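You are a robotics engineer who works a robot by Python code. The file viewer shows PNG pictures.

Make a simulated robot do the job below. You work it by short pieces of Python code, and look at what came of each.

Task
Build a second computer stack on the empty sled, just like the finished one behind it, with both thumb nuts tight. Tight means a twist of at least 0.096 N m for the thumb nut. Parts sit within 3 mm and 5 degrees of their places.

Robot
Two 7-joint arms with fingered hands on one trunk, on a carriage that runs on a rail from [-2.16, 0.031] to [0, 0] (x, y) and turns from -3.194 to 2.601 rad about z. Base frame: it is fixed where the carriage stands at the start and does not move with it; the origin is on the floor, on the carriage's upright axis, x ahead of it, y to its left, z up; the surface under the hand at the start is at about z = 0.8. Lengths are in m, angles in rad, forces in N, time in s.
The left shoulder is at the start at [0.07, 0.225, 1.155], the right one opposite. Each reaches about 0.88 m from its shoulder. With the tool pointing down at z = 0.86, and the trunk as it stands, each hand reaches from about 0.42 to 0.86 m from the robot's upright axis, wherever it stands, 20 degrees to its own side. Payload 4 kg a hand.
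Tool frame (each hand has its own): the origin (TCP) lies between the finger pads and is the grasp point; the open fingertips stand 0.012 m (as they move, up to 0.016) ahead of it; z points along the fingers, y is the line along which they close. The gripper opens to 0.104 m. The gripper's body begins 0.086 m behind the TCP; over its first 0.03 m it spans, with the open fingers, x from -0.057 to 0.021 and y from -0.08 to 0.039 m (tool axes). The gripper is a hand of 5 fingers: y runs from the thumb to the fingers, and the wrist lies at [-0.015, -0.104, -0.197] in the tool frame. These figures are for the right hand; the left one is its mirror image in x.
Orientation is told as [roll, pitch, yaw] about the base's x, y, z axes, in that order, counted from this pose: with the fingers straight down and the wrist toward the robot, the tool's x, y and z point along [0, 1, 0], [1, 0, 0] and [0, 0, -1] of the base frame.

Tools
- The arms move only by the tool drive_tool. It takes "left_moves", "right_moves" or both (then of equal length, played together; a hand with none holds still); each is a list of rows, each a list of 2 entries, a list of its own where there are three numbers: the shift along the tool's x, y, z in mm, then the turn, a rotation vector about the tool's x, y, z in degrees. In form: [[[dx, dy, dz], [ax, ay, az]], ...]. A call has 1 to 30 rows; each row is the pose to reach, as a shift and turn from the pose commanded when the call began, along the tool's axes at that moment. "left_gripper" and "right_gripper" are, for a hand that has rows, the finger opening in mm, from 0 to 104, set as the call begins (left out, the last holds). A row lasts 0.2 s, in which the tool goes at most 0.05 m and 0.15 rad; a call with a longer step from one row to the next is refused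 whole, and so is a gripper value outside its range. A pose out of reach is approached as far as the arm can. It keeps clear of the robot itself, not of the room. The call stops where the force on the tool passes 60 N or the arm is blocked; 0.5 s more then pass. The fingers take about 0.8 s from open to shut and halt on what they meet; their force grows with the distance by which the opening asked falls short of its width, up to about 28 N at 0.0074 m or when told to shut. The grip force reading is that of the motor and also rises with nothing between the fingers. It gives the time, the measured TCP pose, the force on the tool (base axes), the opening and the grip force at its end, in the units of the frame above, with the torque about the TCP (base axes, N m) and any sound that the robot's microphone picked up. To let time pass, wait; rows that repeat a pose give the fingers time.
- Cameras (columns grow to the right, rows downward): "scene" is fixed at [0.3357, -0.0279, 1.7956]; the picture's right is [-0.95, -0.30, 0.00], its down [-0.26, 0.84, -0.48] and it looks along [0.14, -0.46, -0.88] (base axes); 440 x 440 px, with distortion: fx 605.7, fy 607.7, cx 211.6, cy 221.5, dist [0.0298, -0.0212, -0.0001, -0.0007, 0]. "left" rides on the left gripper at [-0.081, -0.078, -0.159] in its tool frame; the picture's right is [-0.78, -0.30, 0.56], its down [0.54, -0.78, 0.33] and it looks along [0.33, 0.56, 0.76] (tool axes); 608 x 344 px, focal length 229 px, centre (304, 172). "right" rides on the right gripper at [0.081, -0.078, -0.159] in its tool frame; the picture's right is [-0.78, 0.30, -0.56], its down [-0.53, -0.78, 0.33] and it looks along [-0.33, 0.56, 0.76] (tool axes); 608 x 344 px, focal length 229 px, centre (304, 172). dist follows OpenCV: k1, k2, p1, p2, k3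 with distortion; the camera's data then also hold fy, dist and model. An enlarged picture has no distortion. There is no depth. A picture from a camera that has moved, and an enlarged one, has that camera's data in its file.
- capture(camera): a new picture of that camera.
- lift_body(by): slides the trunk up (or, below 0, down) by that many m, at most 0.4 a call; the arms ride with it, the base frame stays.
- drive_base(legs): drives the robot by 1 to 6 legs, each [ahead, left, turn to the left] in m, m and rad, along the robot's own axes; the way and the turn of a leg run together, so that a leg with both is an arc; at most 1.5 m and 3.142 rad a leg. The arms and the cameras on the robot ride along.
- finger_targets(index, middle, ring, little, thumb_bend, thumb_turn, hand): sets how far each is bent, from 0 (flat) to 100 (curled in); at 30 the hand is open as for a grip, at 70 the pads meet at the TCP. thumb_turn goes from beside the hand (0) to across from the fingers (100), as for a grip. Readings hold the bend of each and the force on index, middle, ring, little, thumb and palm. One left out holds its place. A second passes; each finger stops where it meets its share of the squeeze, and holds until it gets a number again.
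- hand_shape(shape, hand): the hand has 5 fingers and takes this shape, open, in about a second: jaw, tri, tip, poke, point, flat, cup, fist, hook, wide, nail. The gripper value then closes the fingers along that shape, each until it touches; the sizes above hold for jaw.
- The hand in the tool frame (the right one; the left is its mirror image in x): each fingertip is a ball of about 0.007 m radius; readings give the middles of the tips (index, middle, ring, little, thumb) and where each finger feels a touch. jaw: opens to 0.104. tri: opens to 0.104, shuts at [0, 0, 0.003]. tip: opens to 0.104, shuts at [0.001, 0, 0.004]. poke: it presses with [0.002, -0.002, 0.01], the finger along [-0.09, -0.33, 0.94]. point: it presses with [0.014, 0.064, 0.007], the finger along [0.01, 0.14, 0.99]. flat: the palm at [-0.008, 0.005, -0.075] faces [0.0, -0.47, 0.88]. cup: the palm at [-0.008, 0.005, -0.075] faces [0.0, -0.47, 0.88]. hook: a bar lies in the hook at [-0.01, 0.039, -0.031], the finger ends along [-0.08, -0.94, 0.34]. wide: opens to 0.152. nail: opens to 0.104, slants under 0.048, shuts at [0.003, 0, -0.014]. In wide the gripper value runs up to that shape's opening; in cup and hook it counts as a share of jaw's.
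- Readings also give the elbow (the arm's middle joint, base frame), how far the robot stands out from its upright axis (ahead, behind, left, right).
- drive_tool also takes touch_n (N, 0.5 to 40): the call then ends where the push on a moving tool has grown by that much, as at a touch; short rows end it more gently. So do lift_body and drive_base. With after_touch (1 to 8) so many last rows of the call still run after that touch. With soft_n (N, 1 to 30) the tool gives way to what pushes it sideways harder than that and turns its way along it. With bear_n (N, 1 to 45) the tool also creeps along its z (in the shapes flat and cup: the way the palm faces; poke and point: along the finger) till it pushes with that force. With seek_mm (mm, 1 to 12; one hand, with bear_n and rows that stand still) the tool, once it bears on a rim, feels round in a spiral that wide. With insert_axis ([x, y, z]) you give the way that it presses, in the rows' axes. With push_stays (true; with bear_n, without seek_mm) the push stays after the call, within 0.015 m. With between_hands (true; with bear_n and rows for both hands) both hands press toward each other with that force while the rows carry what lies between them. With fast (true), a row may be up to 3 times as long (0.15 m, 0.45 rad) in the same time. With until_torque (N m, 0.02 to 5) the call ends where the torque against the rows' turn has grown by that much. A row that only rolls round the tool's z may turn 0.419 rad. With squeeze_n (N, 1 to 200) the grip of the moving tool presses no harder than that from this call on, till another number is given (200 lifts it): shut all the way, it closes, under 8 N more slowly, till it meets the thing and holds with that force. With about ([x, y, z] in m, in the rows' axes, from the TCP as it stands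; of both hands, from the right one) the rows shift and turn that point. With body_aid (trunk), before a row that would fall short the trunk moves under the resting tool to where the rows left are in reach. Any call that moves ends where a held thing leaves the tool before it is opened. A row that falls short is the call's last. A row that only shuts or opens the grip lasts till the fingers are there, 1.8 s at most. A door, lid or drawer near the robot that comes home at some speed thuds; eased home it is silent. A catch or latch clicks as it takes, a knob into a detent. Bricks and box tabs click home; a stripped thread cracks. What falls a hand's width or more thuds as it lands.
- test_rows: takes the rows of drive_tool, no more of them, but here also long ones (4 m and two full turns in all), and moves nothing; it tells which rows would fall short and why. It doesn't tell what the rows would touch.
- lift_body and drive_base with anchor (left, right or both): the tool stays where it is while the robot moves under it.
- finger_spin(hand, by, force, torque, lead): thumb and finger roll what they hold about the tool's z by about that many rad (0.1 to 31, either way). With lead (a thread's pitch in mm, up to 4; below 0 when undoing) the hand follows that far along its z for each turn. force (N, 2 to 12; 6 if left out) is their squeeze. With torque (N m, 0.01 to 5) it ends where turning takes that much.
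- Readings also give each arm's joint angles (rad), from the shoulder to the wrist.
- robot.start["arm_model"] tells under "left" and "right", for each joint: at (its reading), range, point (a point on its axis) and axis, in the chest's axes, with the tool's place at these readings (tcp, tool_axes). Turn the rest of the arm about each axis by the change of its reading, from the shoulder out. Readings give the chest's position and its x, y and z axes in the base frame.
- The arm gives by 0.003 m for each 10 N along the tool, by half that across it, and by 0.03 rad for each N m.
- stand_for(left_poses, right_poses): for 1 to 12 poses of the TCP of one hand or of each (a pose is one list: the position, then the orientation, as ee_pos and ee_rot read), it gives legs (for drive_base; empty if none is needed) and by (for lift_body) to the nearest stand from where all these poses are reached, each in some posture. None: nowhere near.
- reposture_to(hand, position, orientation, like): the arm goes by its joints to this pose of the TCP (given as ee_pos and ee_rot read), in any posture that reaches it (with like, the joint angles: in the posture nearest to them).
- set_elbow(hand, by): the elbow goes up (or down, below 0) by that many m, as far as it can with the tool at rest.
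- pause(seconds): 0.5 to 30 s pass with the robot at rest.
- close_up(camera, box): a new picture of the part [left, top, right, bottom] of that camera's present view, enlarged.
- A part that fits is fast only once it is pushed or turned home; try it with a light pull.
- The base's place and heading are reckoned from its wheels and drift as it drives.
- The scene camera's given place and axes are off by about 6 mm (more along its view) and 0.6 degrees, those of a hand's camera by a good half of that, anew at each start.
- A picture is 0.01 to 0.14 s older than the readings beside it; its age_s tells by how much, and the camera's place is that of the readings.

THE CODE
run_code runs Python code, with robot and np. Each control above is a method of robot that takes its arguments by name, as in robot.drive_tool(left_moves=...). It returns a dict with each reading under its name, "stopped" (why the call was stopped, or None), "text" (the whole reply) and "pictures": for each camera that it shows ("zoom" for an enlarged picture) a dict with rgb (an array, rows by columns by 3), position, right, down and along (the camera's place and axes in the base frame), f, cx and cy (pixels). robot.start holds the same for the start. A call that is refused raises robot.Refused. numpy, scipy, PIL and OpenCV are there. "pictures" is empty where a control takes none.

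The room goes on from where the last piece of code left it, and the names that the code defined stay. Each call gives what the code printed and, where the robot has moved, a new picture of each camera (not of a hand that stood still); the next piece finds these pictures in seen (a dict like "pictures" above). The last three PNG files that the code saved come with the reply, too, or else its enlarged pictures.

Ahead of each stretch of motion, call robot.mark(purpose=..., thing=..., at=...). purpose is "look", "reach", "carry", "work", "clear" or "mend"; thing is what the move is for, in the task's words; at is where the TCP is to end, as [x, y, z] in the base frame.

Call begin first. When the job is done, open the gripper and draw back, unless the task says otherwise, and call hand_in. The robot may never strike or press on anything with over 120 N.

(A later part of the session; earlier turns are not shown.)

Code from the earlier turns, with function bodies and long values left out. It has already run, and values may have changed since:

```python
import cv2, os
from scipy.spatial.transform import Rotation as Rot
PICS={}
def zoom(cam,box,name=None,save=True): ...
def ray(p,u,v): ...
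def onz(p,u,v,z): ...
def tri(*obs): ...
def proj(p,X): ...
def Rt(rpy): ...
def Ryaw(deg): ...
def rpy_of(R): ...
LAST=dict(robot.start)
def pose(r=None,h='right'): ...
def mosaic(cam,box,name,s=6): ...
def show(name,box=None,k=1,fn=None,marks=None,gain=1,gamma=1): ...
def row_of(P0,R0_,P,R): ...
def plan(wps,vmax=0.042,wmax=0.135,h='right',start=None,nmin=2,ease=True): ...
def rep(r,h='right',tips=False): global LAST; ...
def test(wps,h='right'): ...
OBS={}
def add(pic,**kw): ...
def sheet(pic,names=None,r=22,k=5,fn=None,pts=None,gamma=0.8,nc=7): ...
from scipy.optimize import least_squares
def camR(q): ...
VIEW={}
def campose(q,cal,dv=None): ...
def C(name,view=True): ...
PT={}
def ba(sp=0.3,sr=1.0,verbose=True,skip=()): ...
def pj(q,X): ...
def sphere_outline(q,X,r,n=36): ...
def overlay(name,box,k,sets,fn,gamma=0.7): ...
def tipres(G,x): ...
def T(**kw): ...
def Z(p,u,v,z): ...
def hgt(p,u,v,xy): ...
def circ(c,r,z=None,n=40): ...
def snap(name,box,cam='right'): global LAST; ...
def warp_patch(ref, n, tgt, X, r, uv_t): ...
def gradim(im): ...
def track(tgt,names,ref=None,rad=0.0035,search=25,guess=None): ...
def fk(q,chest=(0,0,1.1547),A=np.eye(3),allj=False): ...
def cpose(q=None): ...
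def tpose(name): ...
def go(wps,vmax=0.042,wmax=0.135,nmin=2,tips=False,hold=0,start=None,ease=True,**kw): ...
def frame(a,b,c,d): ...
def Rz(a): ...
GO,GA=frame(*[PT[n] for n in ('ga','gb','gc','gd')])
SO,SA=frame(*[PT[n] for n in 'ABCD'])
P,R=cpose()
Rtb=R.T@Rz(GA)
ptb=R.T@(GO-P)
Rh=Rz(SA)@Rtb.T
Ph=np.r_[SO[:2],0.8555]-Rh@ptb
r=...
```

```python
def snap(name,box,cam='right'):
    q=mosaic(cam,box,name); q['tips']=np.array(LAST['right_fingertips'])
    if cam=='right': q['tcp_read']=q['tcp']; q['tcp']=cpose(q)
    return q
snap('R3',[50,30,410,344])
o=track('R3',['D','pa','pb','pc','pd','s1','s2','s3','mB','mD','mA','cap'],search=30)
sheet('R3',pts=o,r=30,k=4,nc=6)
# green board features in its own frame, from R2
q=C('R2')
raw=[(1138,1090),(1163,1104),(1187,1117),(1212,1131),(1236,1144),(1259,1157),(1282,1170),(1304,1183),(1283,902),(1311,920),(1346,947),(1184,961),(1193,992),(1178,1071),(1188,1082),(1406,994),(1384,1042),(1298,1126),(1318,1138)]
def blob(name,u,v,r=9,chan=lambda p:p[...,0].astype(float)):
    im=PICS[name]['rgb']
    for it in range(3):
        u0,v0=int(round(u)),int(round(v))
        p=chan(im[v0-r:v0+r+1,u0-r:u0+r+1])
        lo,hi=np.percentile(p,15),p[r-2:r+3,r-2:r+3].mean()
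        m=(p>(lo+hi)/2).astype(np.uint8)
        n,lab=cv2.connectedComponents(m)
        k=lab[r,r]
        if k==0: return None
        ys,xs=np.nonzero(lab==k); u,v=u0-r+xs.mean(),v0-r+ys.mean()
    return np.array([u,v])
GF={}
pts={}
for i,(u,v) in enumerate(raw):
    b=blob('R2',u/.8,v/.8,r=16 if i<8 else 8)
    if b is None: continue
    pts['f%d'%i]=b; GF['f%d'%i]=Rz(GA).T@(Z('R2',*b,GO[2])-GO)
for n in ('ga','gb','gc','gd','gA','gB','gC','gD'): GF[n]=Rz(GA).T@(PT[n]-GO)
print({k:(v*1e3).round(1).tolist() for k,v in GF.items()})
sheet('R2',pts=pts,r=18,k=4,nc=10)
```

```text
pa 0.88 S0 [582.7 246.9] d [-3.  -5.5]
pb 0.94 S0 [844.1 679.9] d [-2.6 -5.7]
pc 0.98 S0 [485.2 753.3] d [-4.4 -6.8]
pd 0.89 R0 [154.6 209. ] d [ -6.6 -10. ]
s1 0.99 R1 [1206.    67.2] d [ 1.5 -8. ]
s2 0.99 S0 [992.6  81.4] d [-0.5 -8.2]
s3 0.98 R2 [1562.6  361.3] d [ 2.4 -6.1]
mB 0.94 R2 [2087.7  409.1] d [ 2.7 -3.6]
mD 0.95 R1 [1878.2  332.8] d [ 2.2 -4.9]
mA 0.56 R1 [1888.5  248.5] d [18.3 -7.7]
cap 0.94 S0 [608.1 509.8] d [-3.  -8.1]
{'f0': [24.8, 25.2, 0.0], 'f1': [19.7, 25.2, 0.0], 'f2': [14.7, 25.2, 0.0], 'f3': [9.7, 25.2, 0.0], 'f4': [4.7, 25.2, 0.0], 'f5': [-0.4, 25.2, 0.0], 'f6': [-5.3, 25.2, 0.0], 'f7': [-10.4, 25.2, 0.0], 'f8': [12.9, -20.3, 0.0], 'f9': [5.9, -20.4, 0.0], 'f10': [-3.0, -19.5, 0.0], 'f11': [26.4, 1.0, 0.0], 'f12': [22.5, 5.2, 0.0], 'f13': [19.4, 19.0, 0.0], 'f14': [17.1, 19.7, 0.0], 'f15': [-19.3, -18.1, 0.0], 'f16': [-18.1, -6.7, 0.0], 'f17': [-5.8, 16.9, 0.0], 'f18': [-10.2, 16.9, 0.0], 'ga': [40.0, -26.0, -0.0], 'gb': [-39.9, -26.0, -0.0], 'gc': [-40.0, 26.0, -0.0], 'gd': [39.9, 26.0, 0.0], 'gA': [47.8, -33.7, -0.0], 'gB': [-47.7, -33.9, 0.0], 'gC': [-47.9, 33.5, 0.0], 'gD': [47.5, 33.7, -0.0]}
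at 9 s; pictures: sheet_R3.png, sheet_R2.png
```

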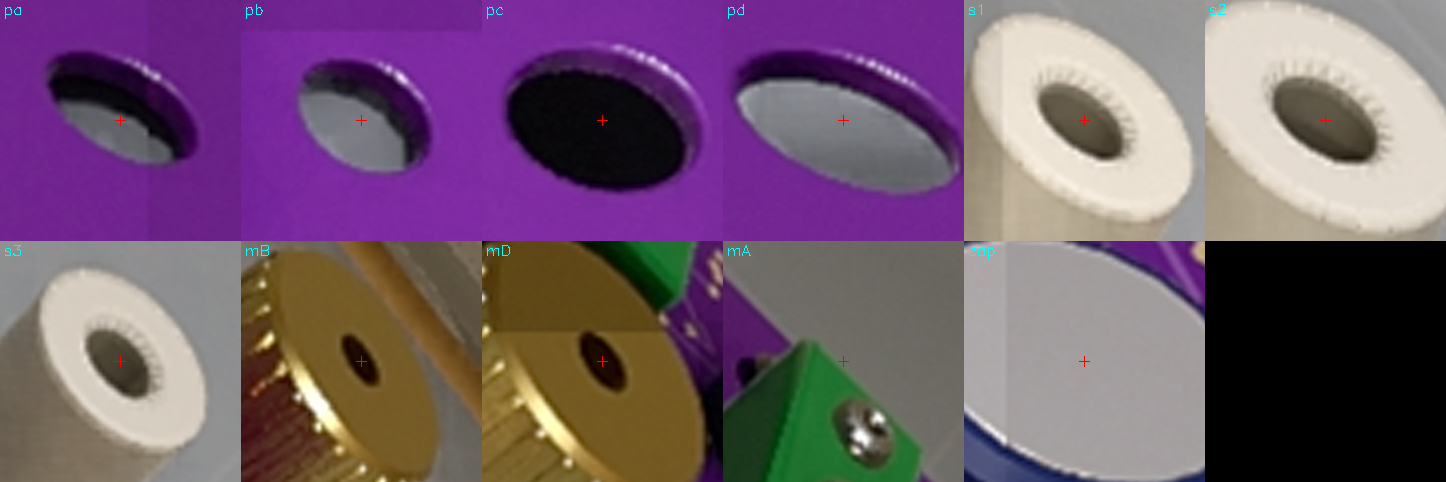

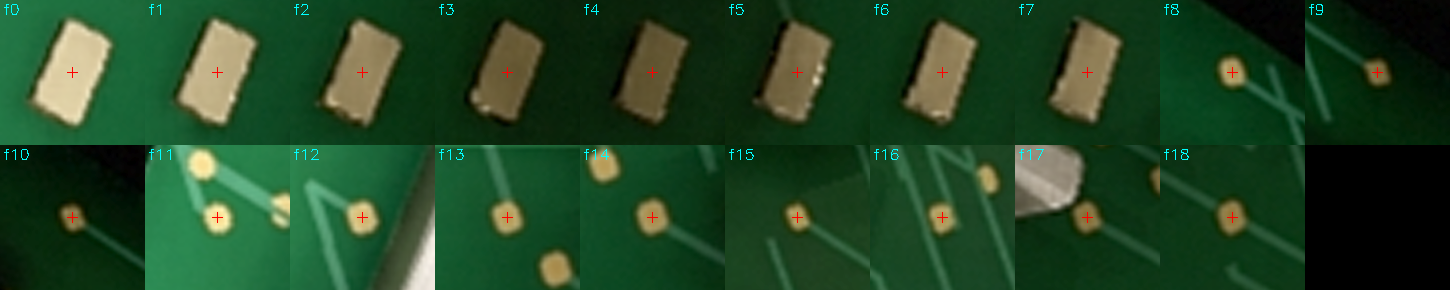

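```python
add('R3',pa=o['pa']+[0.6,-3.1],pb=o['pb']+[0.9,-1.2],pc=o['pc']+[0.4,-1],pd=o['pd']+[1,0.4],s1=o['s1']+[-.5,0],s2=o['s2']+[0,-.5],s3=o['s3'],mB=o['mB']+[0,-.4],mD=o['mD']+[.2,0])
ba(sp=0.6,sr=1.2,verbose=False)
print({k:v.round(2) for k,v in VIEW.items()})
def pnp(name,model,obs,x0):
    q=C(name); ns=list(obs)
    M=np.array([model[n] for n in ns]);U=np.array([obs[n] for n in ns])
    f=lambda x:(pj(q,M@Rot.from_rotvec(x[3:]).as_matrix().T+x[:3])-U).ravel()
    s=least_squares(f,np.r_[x0[0],Rot.from_matrix(x0[1]).as_rotvec()],loss='soft_l1',f_scale=1,x_scale=[.001]*3+[.01]*3)
    e=f(s.x).reshape(-1,2); print('pnp rms %.2f'%np.sqrt((e**2).mean()),{n:x.round(1).tolist() for n,x in zip(ns,e) if abs(x).max()>1.3})
    return s.x[:3],Rot.from_rotvec(s.x[3:]).as_matrix()
def greenfit(name,x0,show_=True):
    q=C(name);ob={}
    for n in GF:
        if n[0]!='f':continue
        uv=pj(q,x0[1]@GF[n]+x0[0])[0]
        try: b=blob(name,*uv,r=17 if int(n[1:])<8 else 8)
        except Exception: b=None
        if b is not None and np.linalg.norm(b-uv)<7: ob[n]=b
    return ob
off=np.array([600,540])
ob0={'ga':off+(784,234),'gd':off+(612,573),'gA':off+(760,159),'gD':off+(526,603),'f0':off+(714,620),'f7':off+(927,728),'f10':off+(1001,422),'f15':off+(1079,481)}
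P,R=tpose('R3')
x=pnp('R3',GF,ob0,(P,Rz(SA)))
ob=greenfit('R3',x); ob.update({k:ob0[k] for k in ('ga','gd','gA')}); print(len(ob))
x=pnp('R3',GF,ob,x)
print(x[0],Rot.from_matrix(Rz(SA).T@x[1]).as_euler('xyz',degrees=True))
ptb,Rtb=R.T@(x[0]-P),R.T@x[1]; print(ptb*1e3,Rtb)
q=C('R3')
SO,SA=frame(*[PT[n] for n in 'ABCD'])
hs=np.vstack([pj(q,(circ(GF[n],0.0025,n=20))@x[1].T+x[0]) for n in ('ga','gd')])
st=np.vstack([pj(q,circ(PT['D'],0.0011,n=12)),pj(q,circ(PT['D'],0.0045,PT['A'][2]-0.0247,n=30)),pj(q,circ(PT['A'],0.0045,PT['A'][2]-0.0247,n=30))])
overlay('R3',[1030,670,1450,1270],2,[hs,st],'o0.png')
```

```text
cost 20.2 scene [-3.22 -2.28  2.41  1.4   8.92 -3.05] right [-1.5  -1.67 -7.19 -4.55  2.43 -1.42] sd [0.51 0.63 1.09 2.25 1.52 2.84]
{'R0': array([-0.3 ,  0.18, -0.22, -0.05, -0.04, -1.11]), 'R1': array([-0.05, -0.17,  0.88, -0.16, -0.24,  1.11]), 'R2': array([ 0.69,  0.1 ,  0.11, -0.34, -0.3 , -0.22]), 'R3': array([-0.33, -0.08, -0.72,  0.64,  0.58,  0.12])}
pnp rms 0.64 {'gD': [1.8, 0.4]}
22
pnp rms 0.28 {}
[ 0.4597 -0.4501  0.8614] [-12.1382   0.5326   1.6283]
[ 0.8395  3.8073 -4.536 ] [[ 0.9995 -0.031  -0.0065]
 [-0.0317 -0.9782 -0.205 ]
 [-0.      0.2051 -0.9787]]
at 9 s; pictures: o0.png
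```

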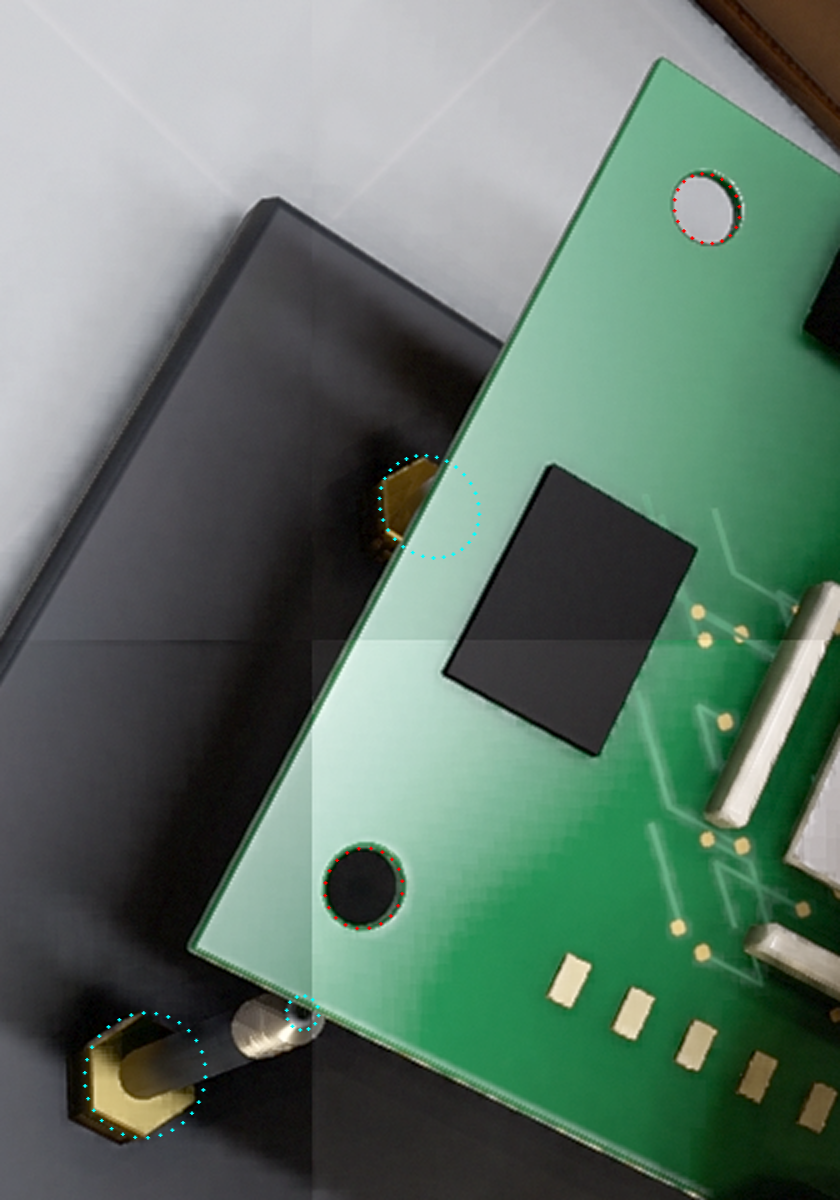

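```python
def place_pose(po,Ro,ptb,Rtb):
    Rh=Ro@Rtb.T; return np.array(po)-Rh@ptb,Rh
Ph,Rh=place_pose([SO[0],SO[1],PT['B'][2]+0.0055],Rz(SA),ptb,Rtb)
print(Ph,np.degrees(rpy_of(Rh)))
r=go([(Ph,Rh)],start=tpose('R3'),vmax=0.006,wmax=0.07,hold=1,tips=True)
STAT=['pa','pb','pc','pd','s1','s2','s3','mB','mD']
def locate(name,box,names=STAT,ref=None,search=25,thr=0.9):
    snap(name,box)
    o=track(name,names,ref=ref,search=search)
    return o
o=locate('R4',[50,20,410,344],ref='R3')
sheet('R4',pts=o,r=30,k=4,nc=9)
show('R4',box=[700,600,1900,1700])
```

```text
[ 0.4531 -0.4406  0.8468] [ -0.3802  11.8298 -79.5917]
5 rows t 9.8 stop: None | P [ 0.4525 -0.4395  0.8469] rpy [ -0.29  12.15 -79.24] F [0.1, -0.3, -0.3] T [-0.02, 0.0, 0.0] gap 0.0511 grip 11.4 ff [8.9, 2.4, 0.1, 0.1, 11.6, 0.1]
[[  9.   35.5   3.4]
 [ -9.3  30.1   3. ]
 [-24.8  -5.2 -64.6]
 [-36.7  -4.2 -71. ]
 [  0.4 -34.    2.7]] [48.0, 53.0, 100.0, 100.0, 51.0, 100.0]
right_touch [[0.0098, 0.0375, -0.0113], [-0.0081, 0.0378, -0.0106], None, None, [0.0018, -0.0293, 0.0022]]
   cam-TCP [ 452.2 -441.6  846.6] [ -0.44  11.99 -79.19]
pa 0.94 R3 [591.2 124.9] d [-1.4  5.1]
pb 0.91 R3 [878.8 614.9] d [-0.5  2.1]
pc 0.74 R3 [505.2 711.7] d [ 2.9 -0.3]
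pd 0.93 R3 [130.2 121. ] d [1.3 8.8]
s1 out
s2 out
s3 0.99 R3 [1682.1  223.4] d [-4.4  1.3]
mB out
mD 0.96 R3 [2062.   182.2] d [-5.3  0.5]
at 10 s; pictures: scene, right, sheet_R4.png, R4.png
```

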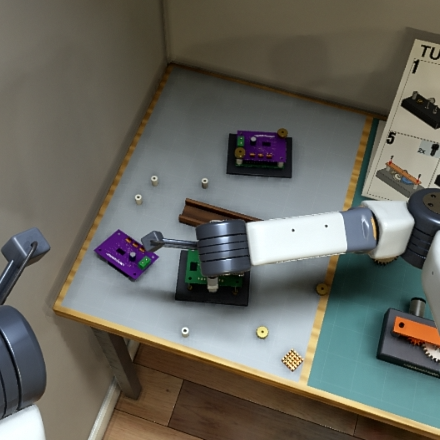

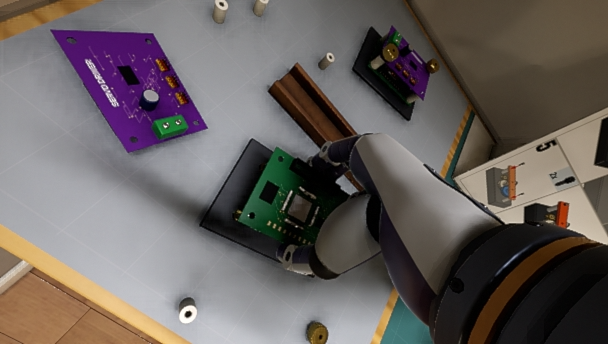

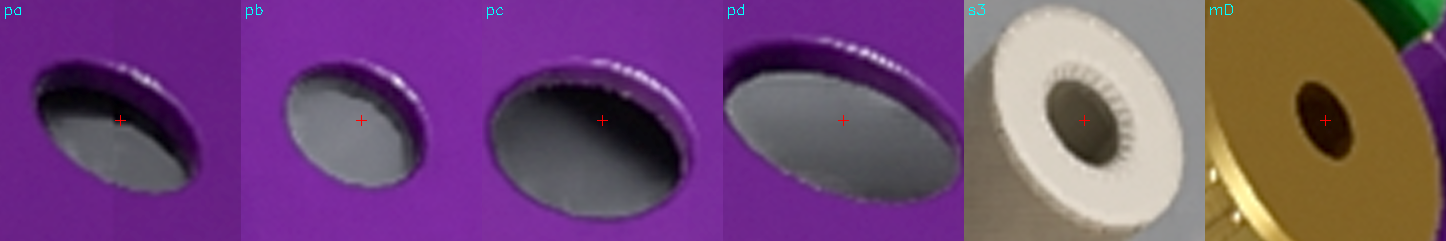

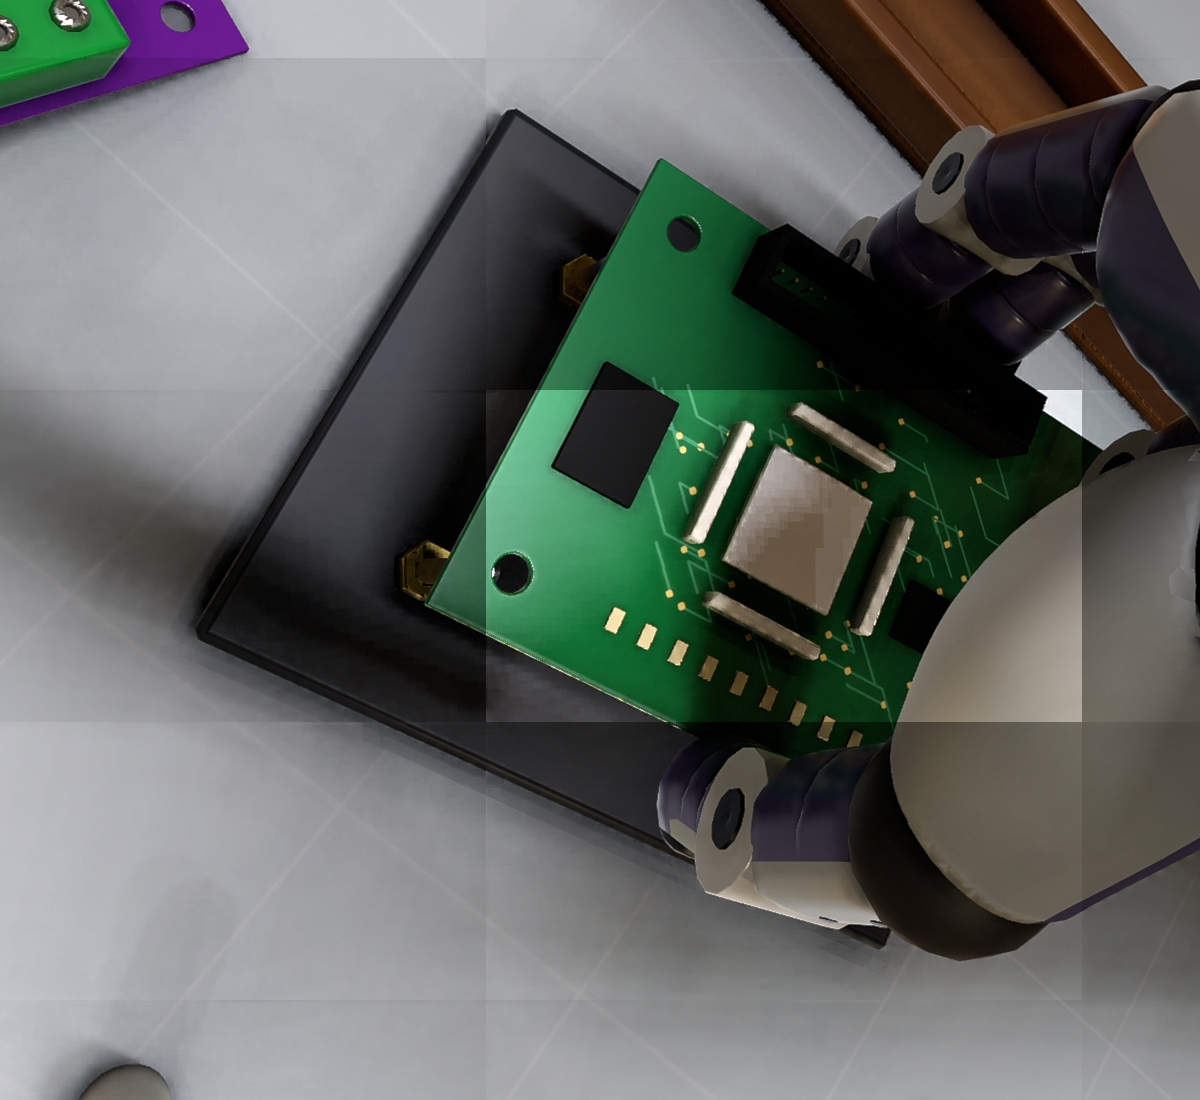

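```python
snap('R4',[40,0,440,344])
o=track('R4',['pa','pb','pc','pd','s1','s2','s3','s4','n1','mB','mD'],search=14,rad=0.0035)
sheet('R4',pts=o,r=36,k=3,nc=6)
```

```text
pa 0.93 R3 [651.4 244.9] d [-1.3  5.1]
pb 0.97 S0 [937.7 736.3] d [-1.6  3.5]
pc 0.74 R3 [565.3 831.6] d [ 3.  -0.4]
pd 0.93 R3 [190.2 241. ] d [1.3 8.9]
s1 out
s2 out
s3 0.99 R3 [1742.1  343.3] d [-4.4  1.2]
s4 0.97 S0 [ 888.7 1883.5] d [ 0.5 -3.2]
n1 0.96 R0 [1683.3 2022.9] d [-1.4 -3. ]
mB out
mD 0.99 R1 [2121.9  302.6] d [-5.4  0.8]
at 10 s; pictures: sheet_R4.png
```

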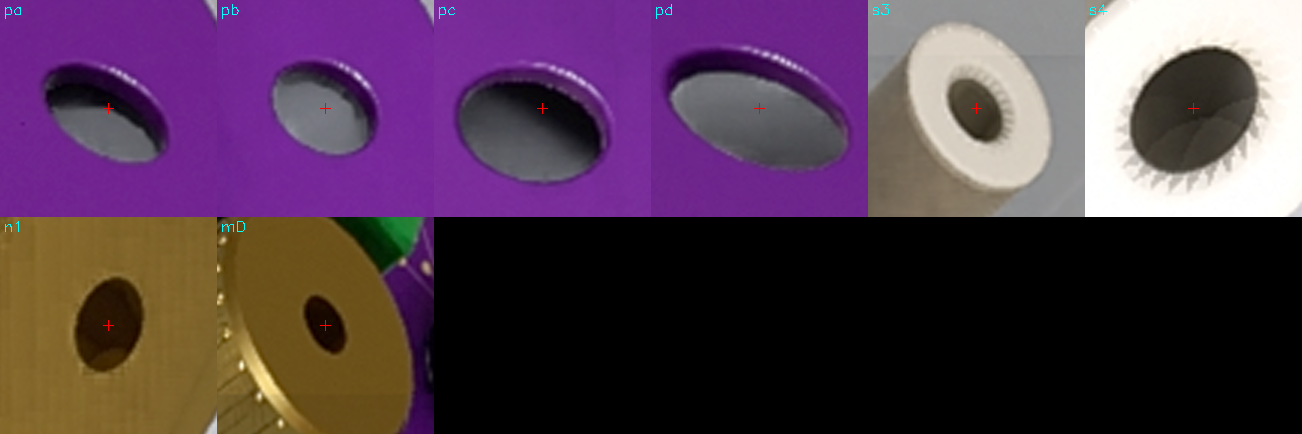

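```python
add('R4',pa=o['pa']+[-.6,1.2],pb=o['pb']+[0.2,-.2],pc=o['pc']+[-1.8,4.2],pd=o['pd']+[-.2,0],s3=o['s3']+[-.2,.2],s4=o['s4']+[.3,.5],n1=o['n1']+[.3,-.3],mD=o['mD'])
ba(sp=0.6,sr=1.2,verbose=False)
print({k:v.round(2) for k,v in VIEW.items()})
SO,SA=frame(*[PT[n] for n in 'ABCD'])
def held(name,fit=greenfit,model=None,guess=None):
    P,R=tpose(name)
    x=(P+R@ptb,R@Rtb)
    ob=greenfit(name,x)
    x=pnp(name,GF,ob,x)
    return x,P,R
x,P,R=held('R4')
print(R.T@(x[0]-P)*1e3,ptb*1e3,np.degrees(Rot.from_matrix(Rtb.T@R.T@x[1]).as_rotvec()))
for xx in (x,(P+R@ptb,R@Rtb)):
    print('board',xx[0],Rot.from_matrix(Rz(SA).T@xx[1]).as_euler('xyz',degrees=True))
    for g,s in zip(('ga','gb','gc','gd'),'ABCD'): print(s,((xx[1]@GF[g]+xx[0]-PT[s])*1e3).round(2))
q=C('R4')
hs=np.vstack([pj(q,(circ(GF[n],0.0025,n=20))@x[1].T+x[0]) for n in ('ga','gd')])
st=np.vstack([pj(q,circ(PT['D'],0.0011,n=12)),pj(q,circ(PT['D'],0.0045,PT['A'][2]-0.0247,n=30)),pj(q,circ(PT['A'],0.0045,PT['A'][2]-0.0247,n=30))])
overlay('R4',[1120,880,1500,1360],3,[hs,st],'o0.png',gamma=.55)
```

```text
cost 23.2 scene [-2.95 -2.04  1.72  1.39  8.52 -4.56] right [-1.44 -1.54 -7.47 -4.    1.86 -2.31] sd [0.48 0.59 1.   1.93 1.28 2.48]
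{'R0': array([-0.25,  0.23, -0.28, -0.11,  0.04, -0.77]), 'R1': array([ 0.02, -0.28,  0.68, -0.13,  0.03,  1.45]), 'R2': array([ 0.73, -0.01, -0.15, -0.18, -0.14,  0.1 ]), 'R3': array([-0.4 ,  0.02, -1.02,  0.6 ,  0.84,  0.63]), 'R4': array([-0.08,  0.05,  0.72, -0.13, -0.53, -1.65])}
pnp rms 0.28 {}
[ 1.0784  3.5182 -5.0176] [ 0.8395  3.8073 -4.536 ] [-0.1066 -0.2921  0.1283]
board [ 0.454  -0.4456  0.8514] [ 0.0384 -0.2693  0.3517]
A [-0.56 -0.53 12.83]
B [-0.45 -0.99  6.48]
C [-0.89 -0.99 12.5 ]
D [-0.92 -0.59  6.91]
board [ 0.4538 -0.4458  0.8509] [0.1453 0.023  0.2238]
A [-0.81 -0.85 12.05]
B [-0.73 -1.15  6.1 ]
C [-1.06 -1.12 12.23]
D [-1.05 -0.89  6.23]
at 10 s; pictures: o0.png
```

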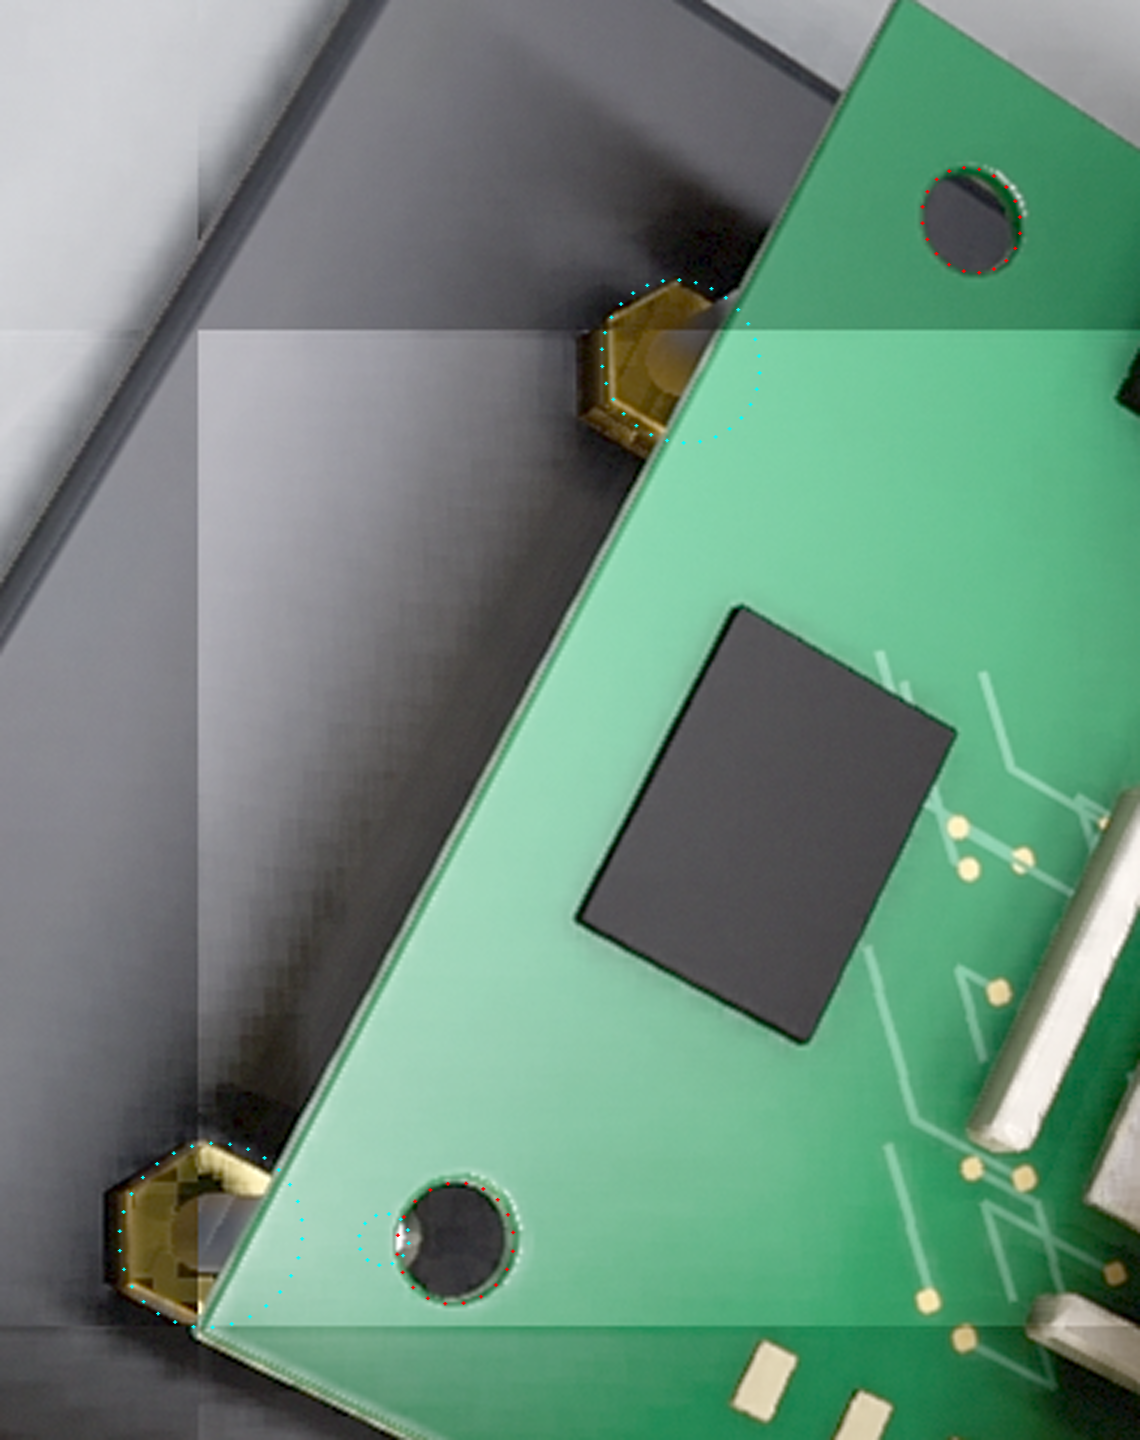

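```python
def rel(steps,about=None,start=None,tips=False,**kw):
    # steps: list of (base shift in mm, base rotvec in deg), turning about the base point 'about'
    P,R=start or cpose(); rows=[]
    for s in steps:
        d,w=(s if len(s)==2 else (s,(0,0,0)))
        Q=Rot.from_rotvec(np.radians(w)).as_matrix(); c=P if about is None else np.array(about)
        rows.append(row_of(P,R,c+Q@(P-c)+np.array(d,float)*1e-3,Q@R))
    if 'grip' in kw: kw['right_gripper']=kw.pop('grip')
    r=robot.drive_tool(right_moves=rows,**kw)
    rep(r,'right',tips)
    P2,R2=cpose();print('   cam-TCP',(P2*1e3).round(1),np.degrees(rpy_of(R2)).round(2),'moved',((P2-P)*1e3).round(1))
    return r
w=(0,0,-0.3)
r=rel([((0.8,0.9,-z),w) for z in (2,3.5,4.5,5.5,6.5,7.5,8.5)],about=x[0],touch_n=2.5,tips=True)
snap('R5',[170,130,300,260]); show('R5',gamma=.6)
```

```text
t 11.6 stop: None | P [ 0.4525 -0.4386  0.8383] rpy [ -0.29  12.09 -79.87] F [0.6, -0.3, -1.0] T [-0.03, 0.01, -0.01] gap 0.0511 grip 12.3 ff [8.9, 2.2, 0.0, 0.0, 11.4, 0.0]
[[  9.   35.5   3.4]
 [ -9.3  30.1   3. ]
 [-24.8  -5.2 -64.6]
 [-36.7  -4.2 -71. ]
 [ -0.2 -34.    2.7]] [48.0, 53.0, 100.0, 100.0, 51.0, 100.0]
right_touch [[0.0098, 0.0371, -0.0106], [-0.0088, 0.038, -0.0104], None, None, [0.0014, -0.0294, 0.0018]]
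   cam-TCP [ 451.4 -440.3  840.5] [ -0.32  11.96 -79.78] moved [-0.8  1.3 -6. ]
at 12 s; pictures: scene, right, R5.png
```

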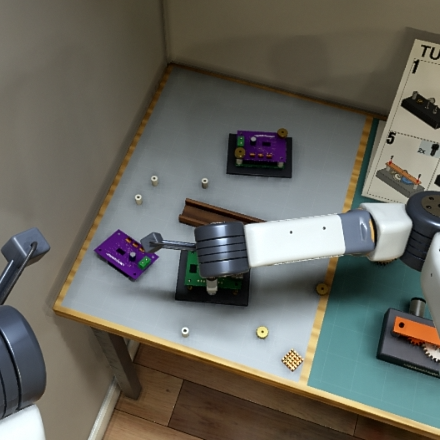

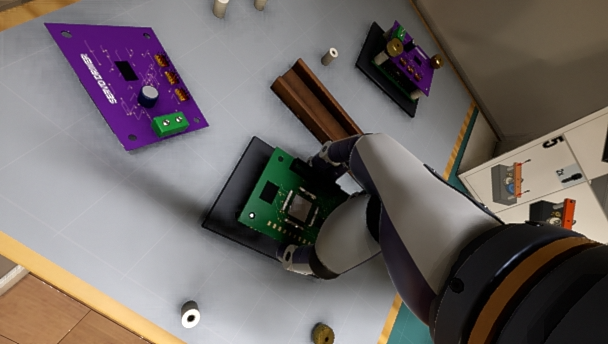

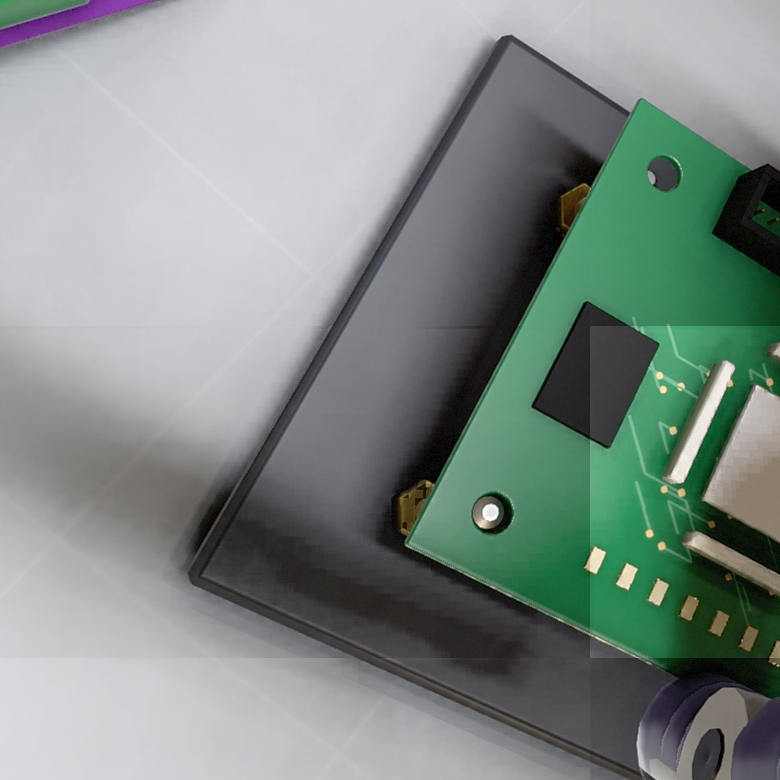

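```python
r=rel([((0.4,0,-z)) for z in (1.5,3,4.5,6,7.5,9,10.5,12,13)],touch_n=3,tips=True)
snap('R6',[170,130,300,260]); show('R6',gamma=.6)
```

```text
t 13.7 stop: None | P [ 0.4531 -0.4387  0.8281] rpy [ -0.23  11.97 -79.87] F [-0.3, -0.5, 2.8] T [-0.08, 0.0, 0.01] gap 0.0508 grip 11.8 ff [10.8, 2.1, 0.0, 0.1, 11.3, 0.0]
[[  8.8  34.7   3.5]
 [ -8.8  28.7   3.4]
 [-24.8  -5.2 -64.6]
 [-36.7  -4.2 -71. ]
 [  0.6 -33.4   3.4]] [48.0, 53.0, 100.0, 100.0, 51.0, 100.0]
right_touch [[0.01, 0.0375, -0.0123], [-0.0087, 0.0377, -0.0126], None, None, [0.0013, -0.0294, 0.0024]]
   cam-TCP [ 451.1 -440.6  827.1] [ -0.32  11.99 -79.8 ] moved [ -0.3  -0.3 -13.4]
at 14 s; pictures: scene, right, R6.png
```

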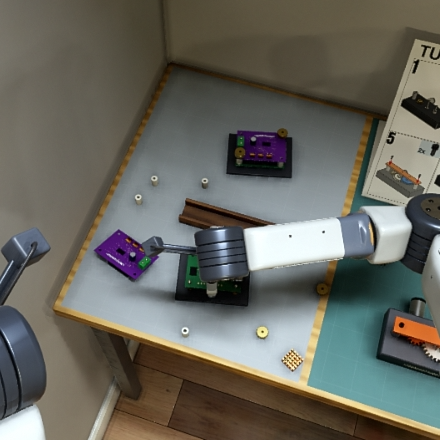

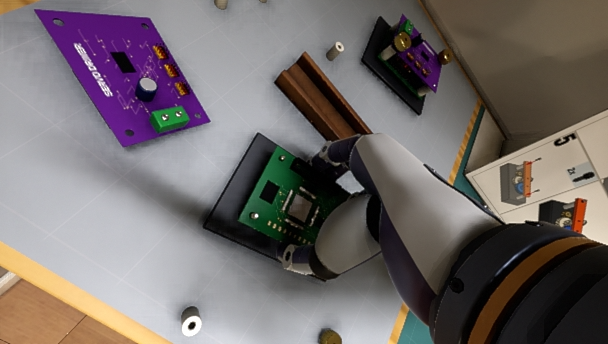

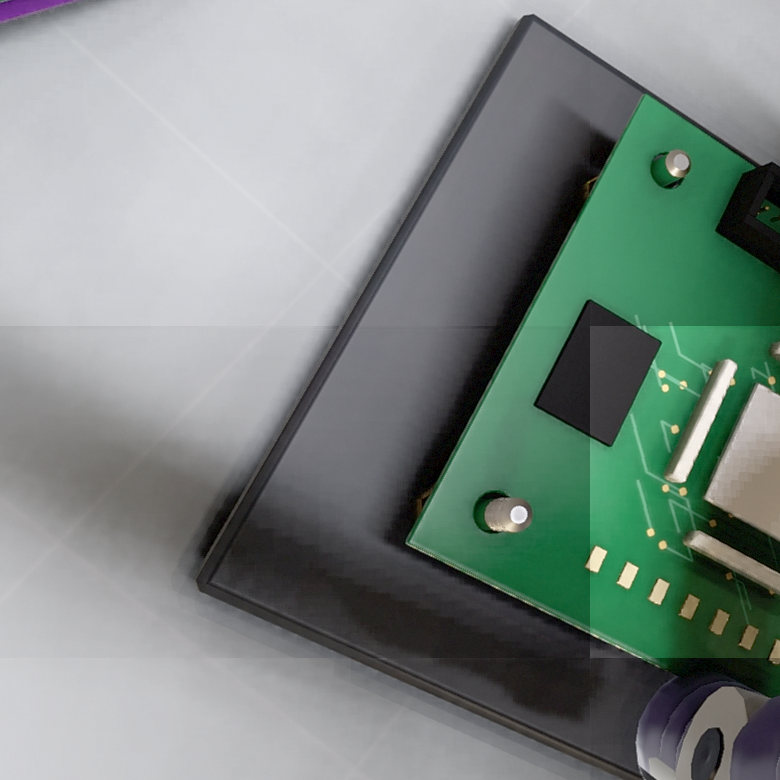

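```python
snap('S6',[180,240,256,310],'scene'); show('S6',k=2,gamma=.6)
snap('R6',[40,0,440,344])
o=track('R6',['pa','pb','pc','pd','s3','s4','n1','mB','mD'],search=14)
add('R6',**{k:o[k] for k in o if k not in('pc',)})
ba(sp=0.6,sr=1.2,verbose=False); print(VIEW['R6'])
x,P,R=held('R6')
print(P,R.T@(x[0]-P)*1e3,ptb*1e3,np.degrees(Rot.from_matrix(Rtb.T@R.T@x[1]).as_rotvec()))
print('board',x[0],Rot.from_matrix(Rz(SA).T@x[1]).as_euler('xyz',degrees=True))
for g,s in zip(('ga','gb','gc','gd'),'ABCD'): print(s,((x[1]@GF[g]+x[0]-PT[s])*1e3).round(2))
print([(P+R@t).round(4) for t in PICS['R6']['tips']])
q=C('R6')
hs=np.vstack([pj(q,(circ(GF[n],0.0025,n=20))@x[1].T+x[0]) for n in ('ga','gd')])
st=np.vstack([pj(q,circ(PT['D'],0.0011,n=12)),pj(q,circ(PT['A'],0.0011,n=12))])
overlay('R6',[1120,880,1500,1360],2,[hs,st],'o0.png',gamma=.55)
```

```text
pa 0.99 R4 [629.9 157. ] d [ 7.8 12.3]
pb 0.98 R4 [948.7 692.9] d [ 6.4 10. ]
pc 0.98 R4 [537.6 796.3] d [ 9.  11.2]
s3 1.00 R3 [1796.8  280. ] d [2.6 9.1]
s4 1.00 R4 [ 910.8 1953.7] d [7.2 8. ]
n1 out
mB out
mD 0.99 R4 [2195.8  236.8] d [ 0.4 10. ]
cost 26.5 scene [-2.67 -1.91  1.68  1.36  8.32 -5.1 ] right [-1.46 -1.48 -7.74 -3.58  1.83 -2.87] sd [0.47 0.58 0.97 1.83 1.19 2.37]
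[ 1.0826 -0.0523  0.2838 -0.9807  0.0805  0.612 ]
pnp rms 0.23 {}
[ 0.4522 -0.4408  0.8275] [ 1.2766  3.4369 -5.6878] [ 0.8395  3.8073 -4.536 ] [-0.7879 -1.1779  0.1533]
board [ 0.4543 -0.4451  0.8323] [-0.6821 -1.2268 -0.1245]
A [-0.29 -0.61 -5.46]
B [ -0.32  -0.38 -13.14]
C [-0.29 -0.27 -7.77]
D [ -0.18  -0.56 -12.02]
[array([ 0.4667, -0.472 ,  0.8168]), array([ 0.4484, -0.4694,  0.8182]), array([ 0.4296, -0.4533,  0.8919]), array([ 0.4184, -0.4577,  0.898 ]), array([ 0.4468, -0.4079,  0.831 ])]
at 14 s; pictures: S6.png, o0.png
```

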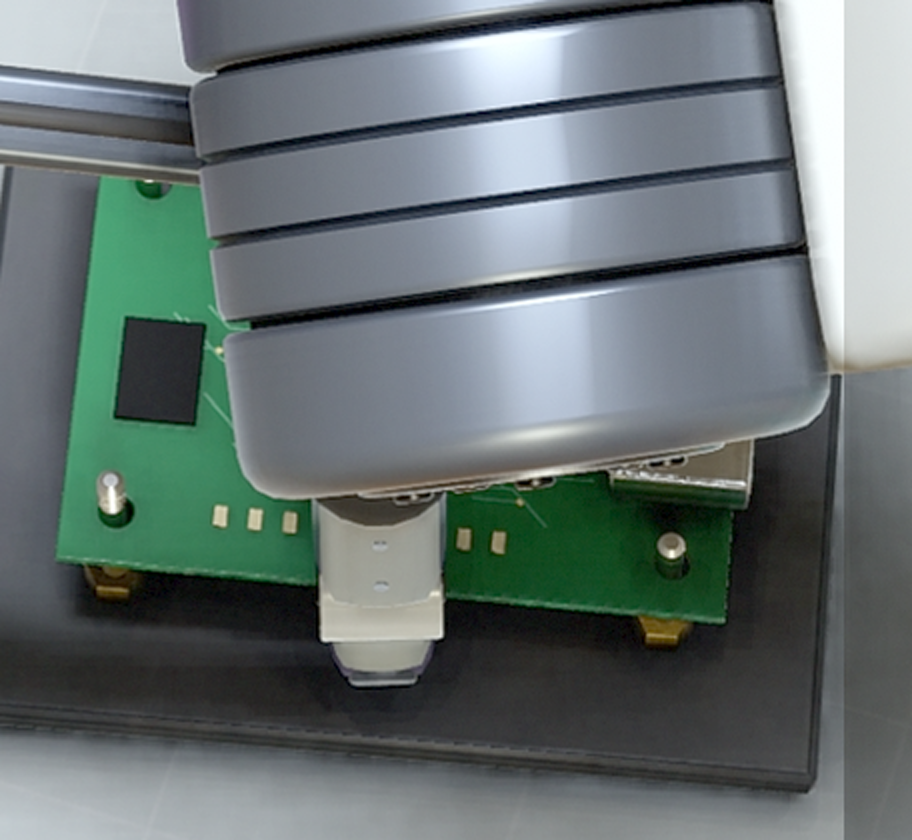

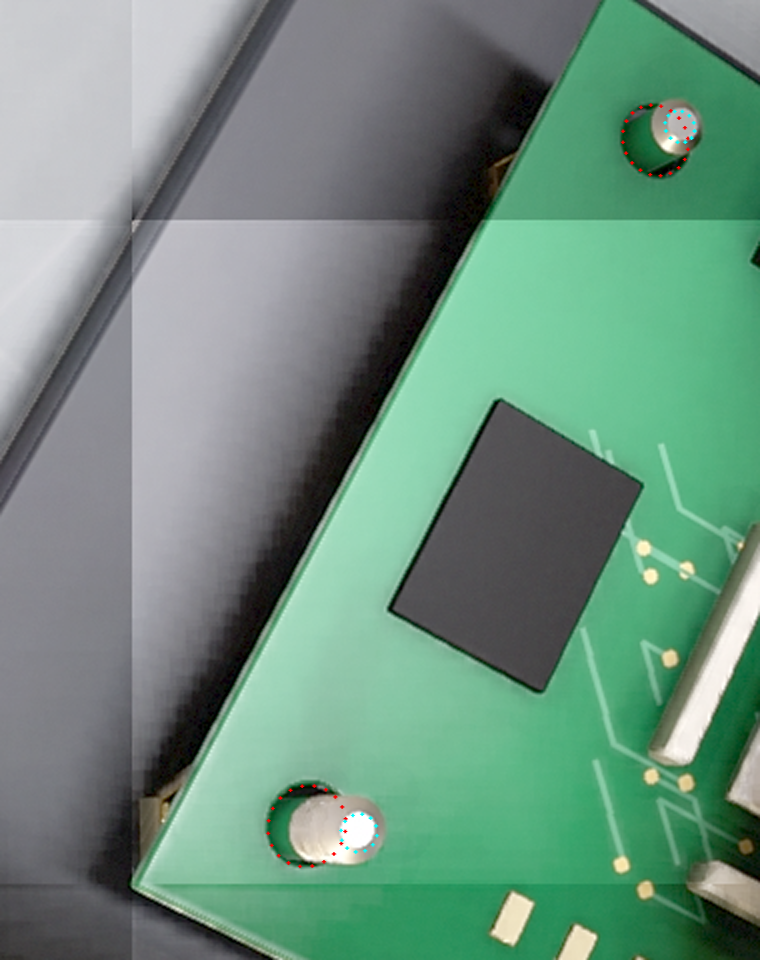

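```python
add('S0',h1=(1243.5,1133),h2=(1304.5,1191),h3=(1250,1245),h4=(1189,1187.5))
add('R0',h1=(171,857),h2=(216,925),h3=(113,995),h4=(62,922))
for a in ('h1','h2','h3','h4'):
    print(a,Z('S0',*OBS['S0'][a],0.812),Z('R0',*OBS['R0'][a],0.812))
show('S0',box=[1160,1110,1330,1285],k=5,fn='a.png'); show('R0',box=[35,835,245,1020],k=4,fn='b.png',gamma=1.5)
def gb(X): return (Rz(GA).T@(np.array(X[0])*1e-3-GO)*1e3).round(1),X[1]
GO,GA=frame(*[PT[n] for n in ('ga','gb','gc','gd')])
print('chip',gb(T(R1=(1342,1036),R2=(1254/.8,960/.8),S0=(1104,408))),gb(T(R1=(1417,1076),R2=(1329/.8,1005/.8),S0=(1163,420))),gb(T(R1=(1381,1159),R2=(1299/.8,1089/.8),S0=(1152,470))),gb(T(R1=(1304,1115),R2=(1221/.8,1044/.8),S0=(1093,457))))
show('R2',box=[1440,1120,1760,1440],k=3,fn='c.png',gamma=.8)
```

```text
h1 [ 0.2907 -0.3578  0.812 ] [ 0.3014 -0.339   0.812 ]
h2 [ 0.2709 -0.3469  0.812 ] [ 0.2913 -0.3572  0.812 ]
h3 [ 0.2816 -0.3278  0.812 ] [ 0.2712 -0.3466  0.812 ]
h4 [ 0.3014 -0.3383  0.812 ] [ 0.2815 -0.3275  0.812 ]
chip (array([15.3, -4.7,  3.1]), [0.44, 0.09, 0.52]) (array([-2.5, -5.6,  2.9]), [0.17, 0.24, 0.35]) (array([-3.5, 10.8,  0.6]), [0.44, 0.21, 0.56]) (array([14.2, 10.9, -0. ]), [0.38, 0.29, 0.42])
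at 14 s; pictures: a.png, b.png, c.png
```

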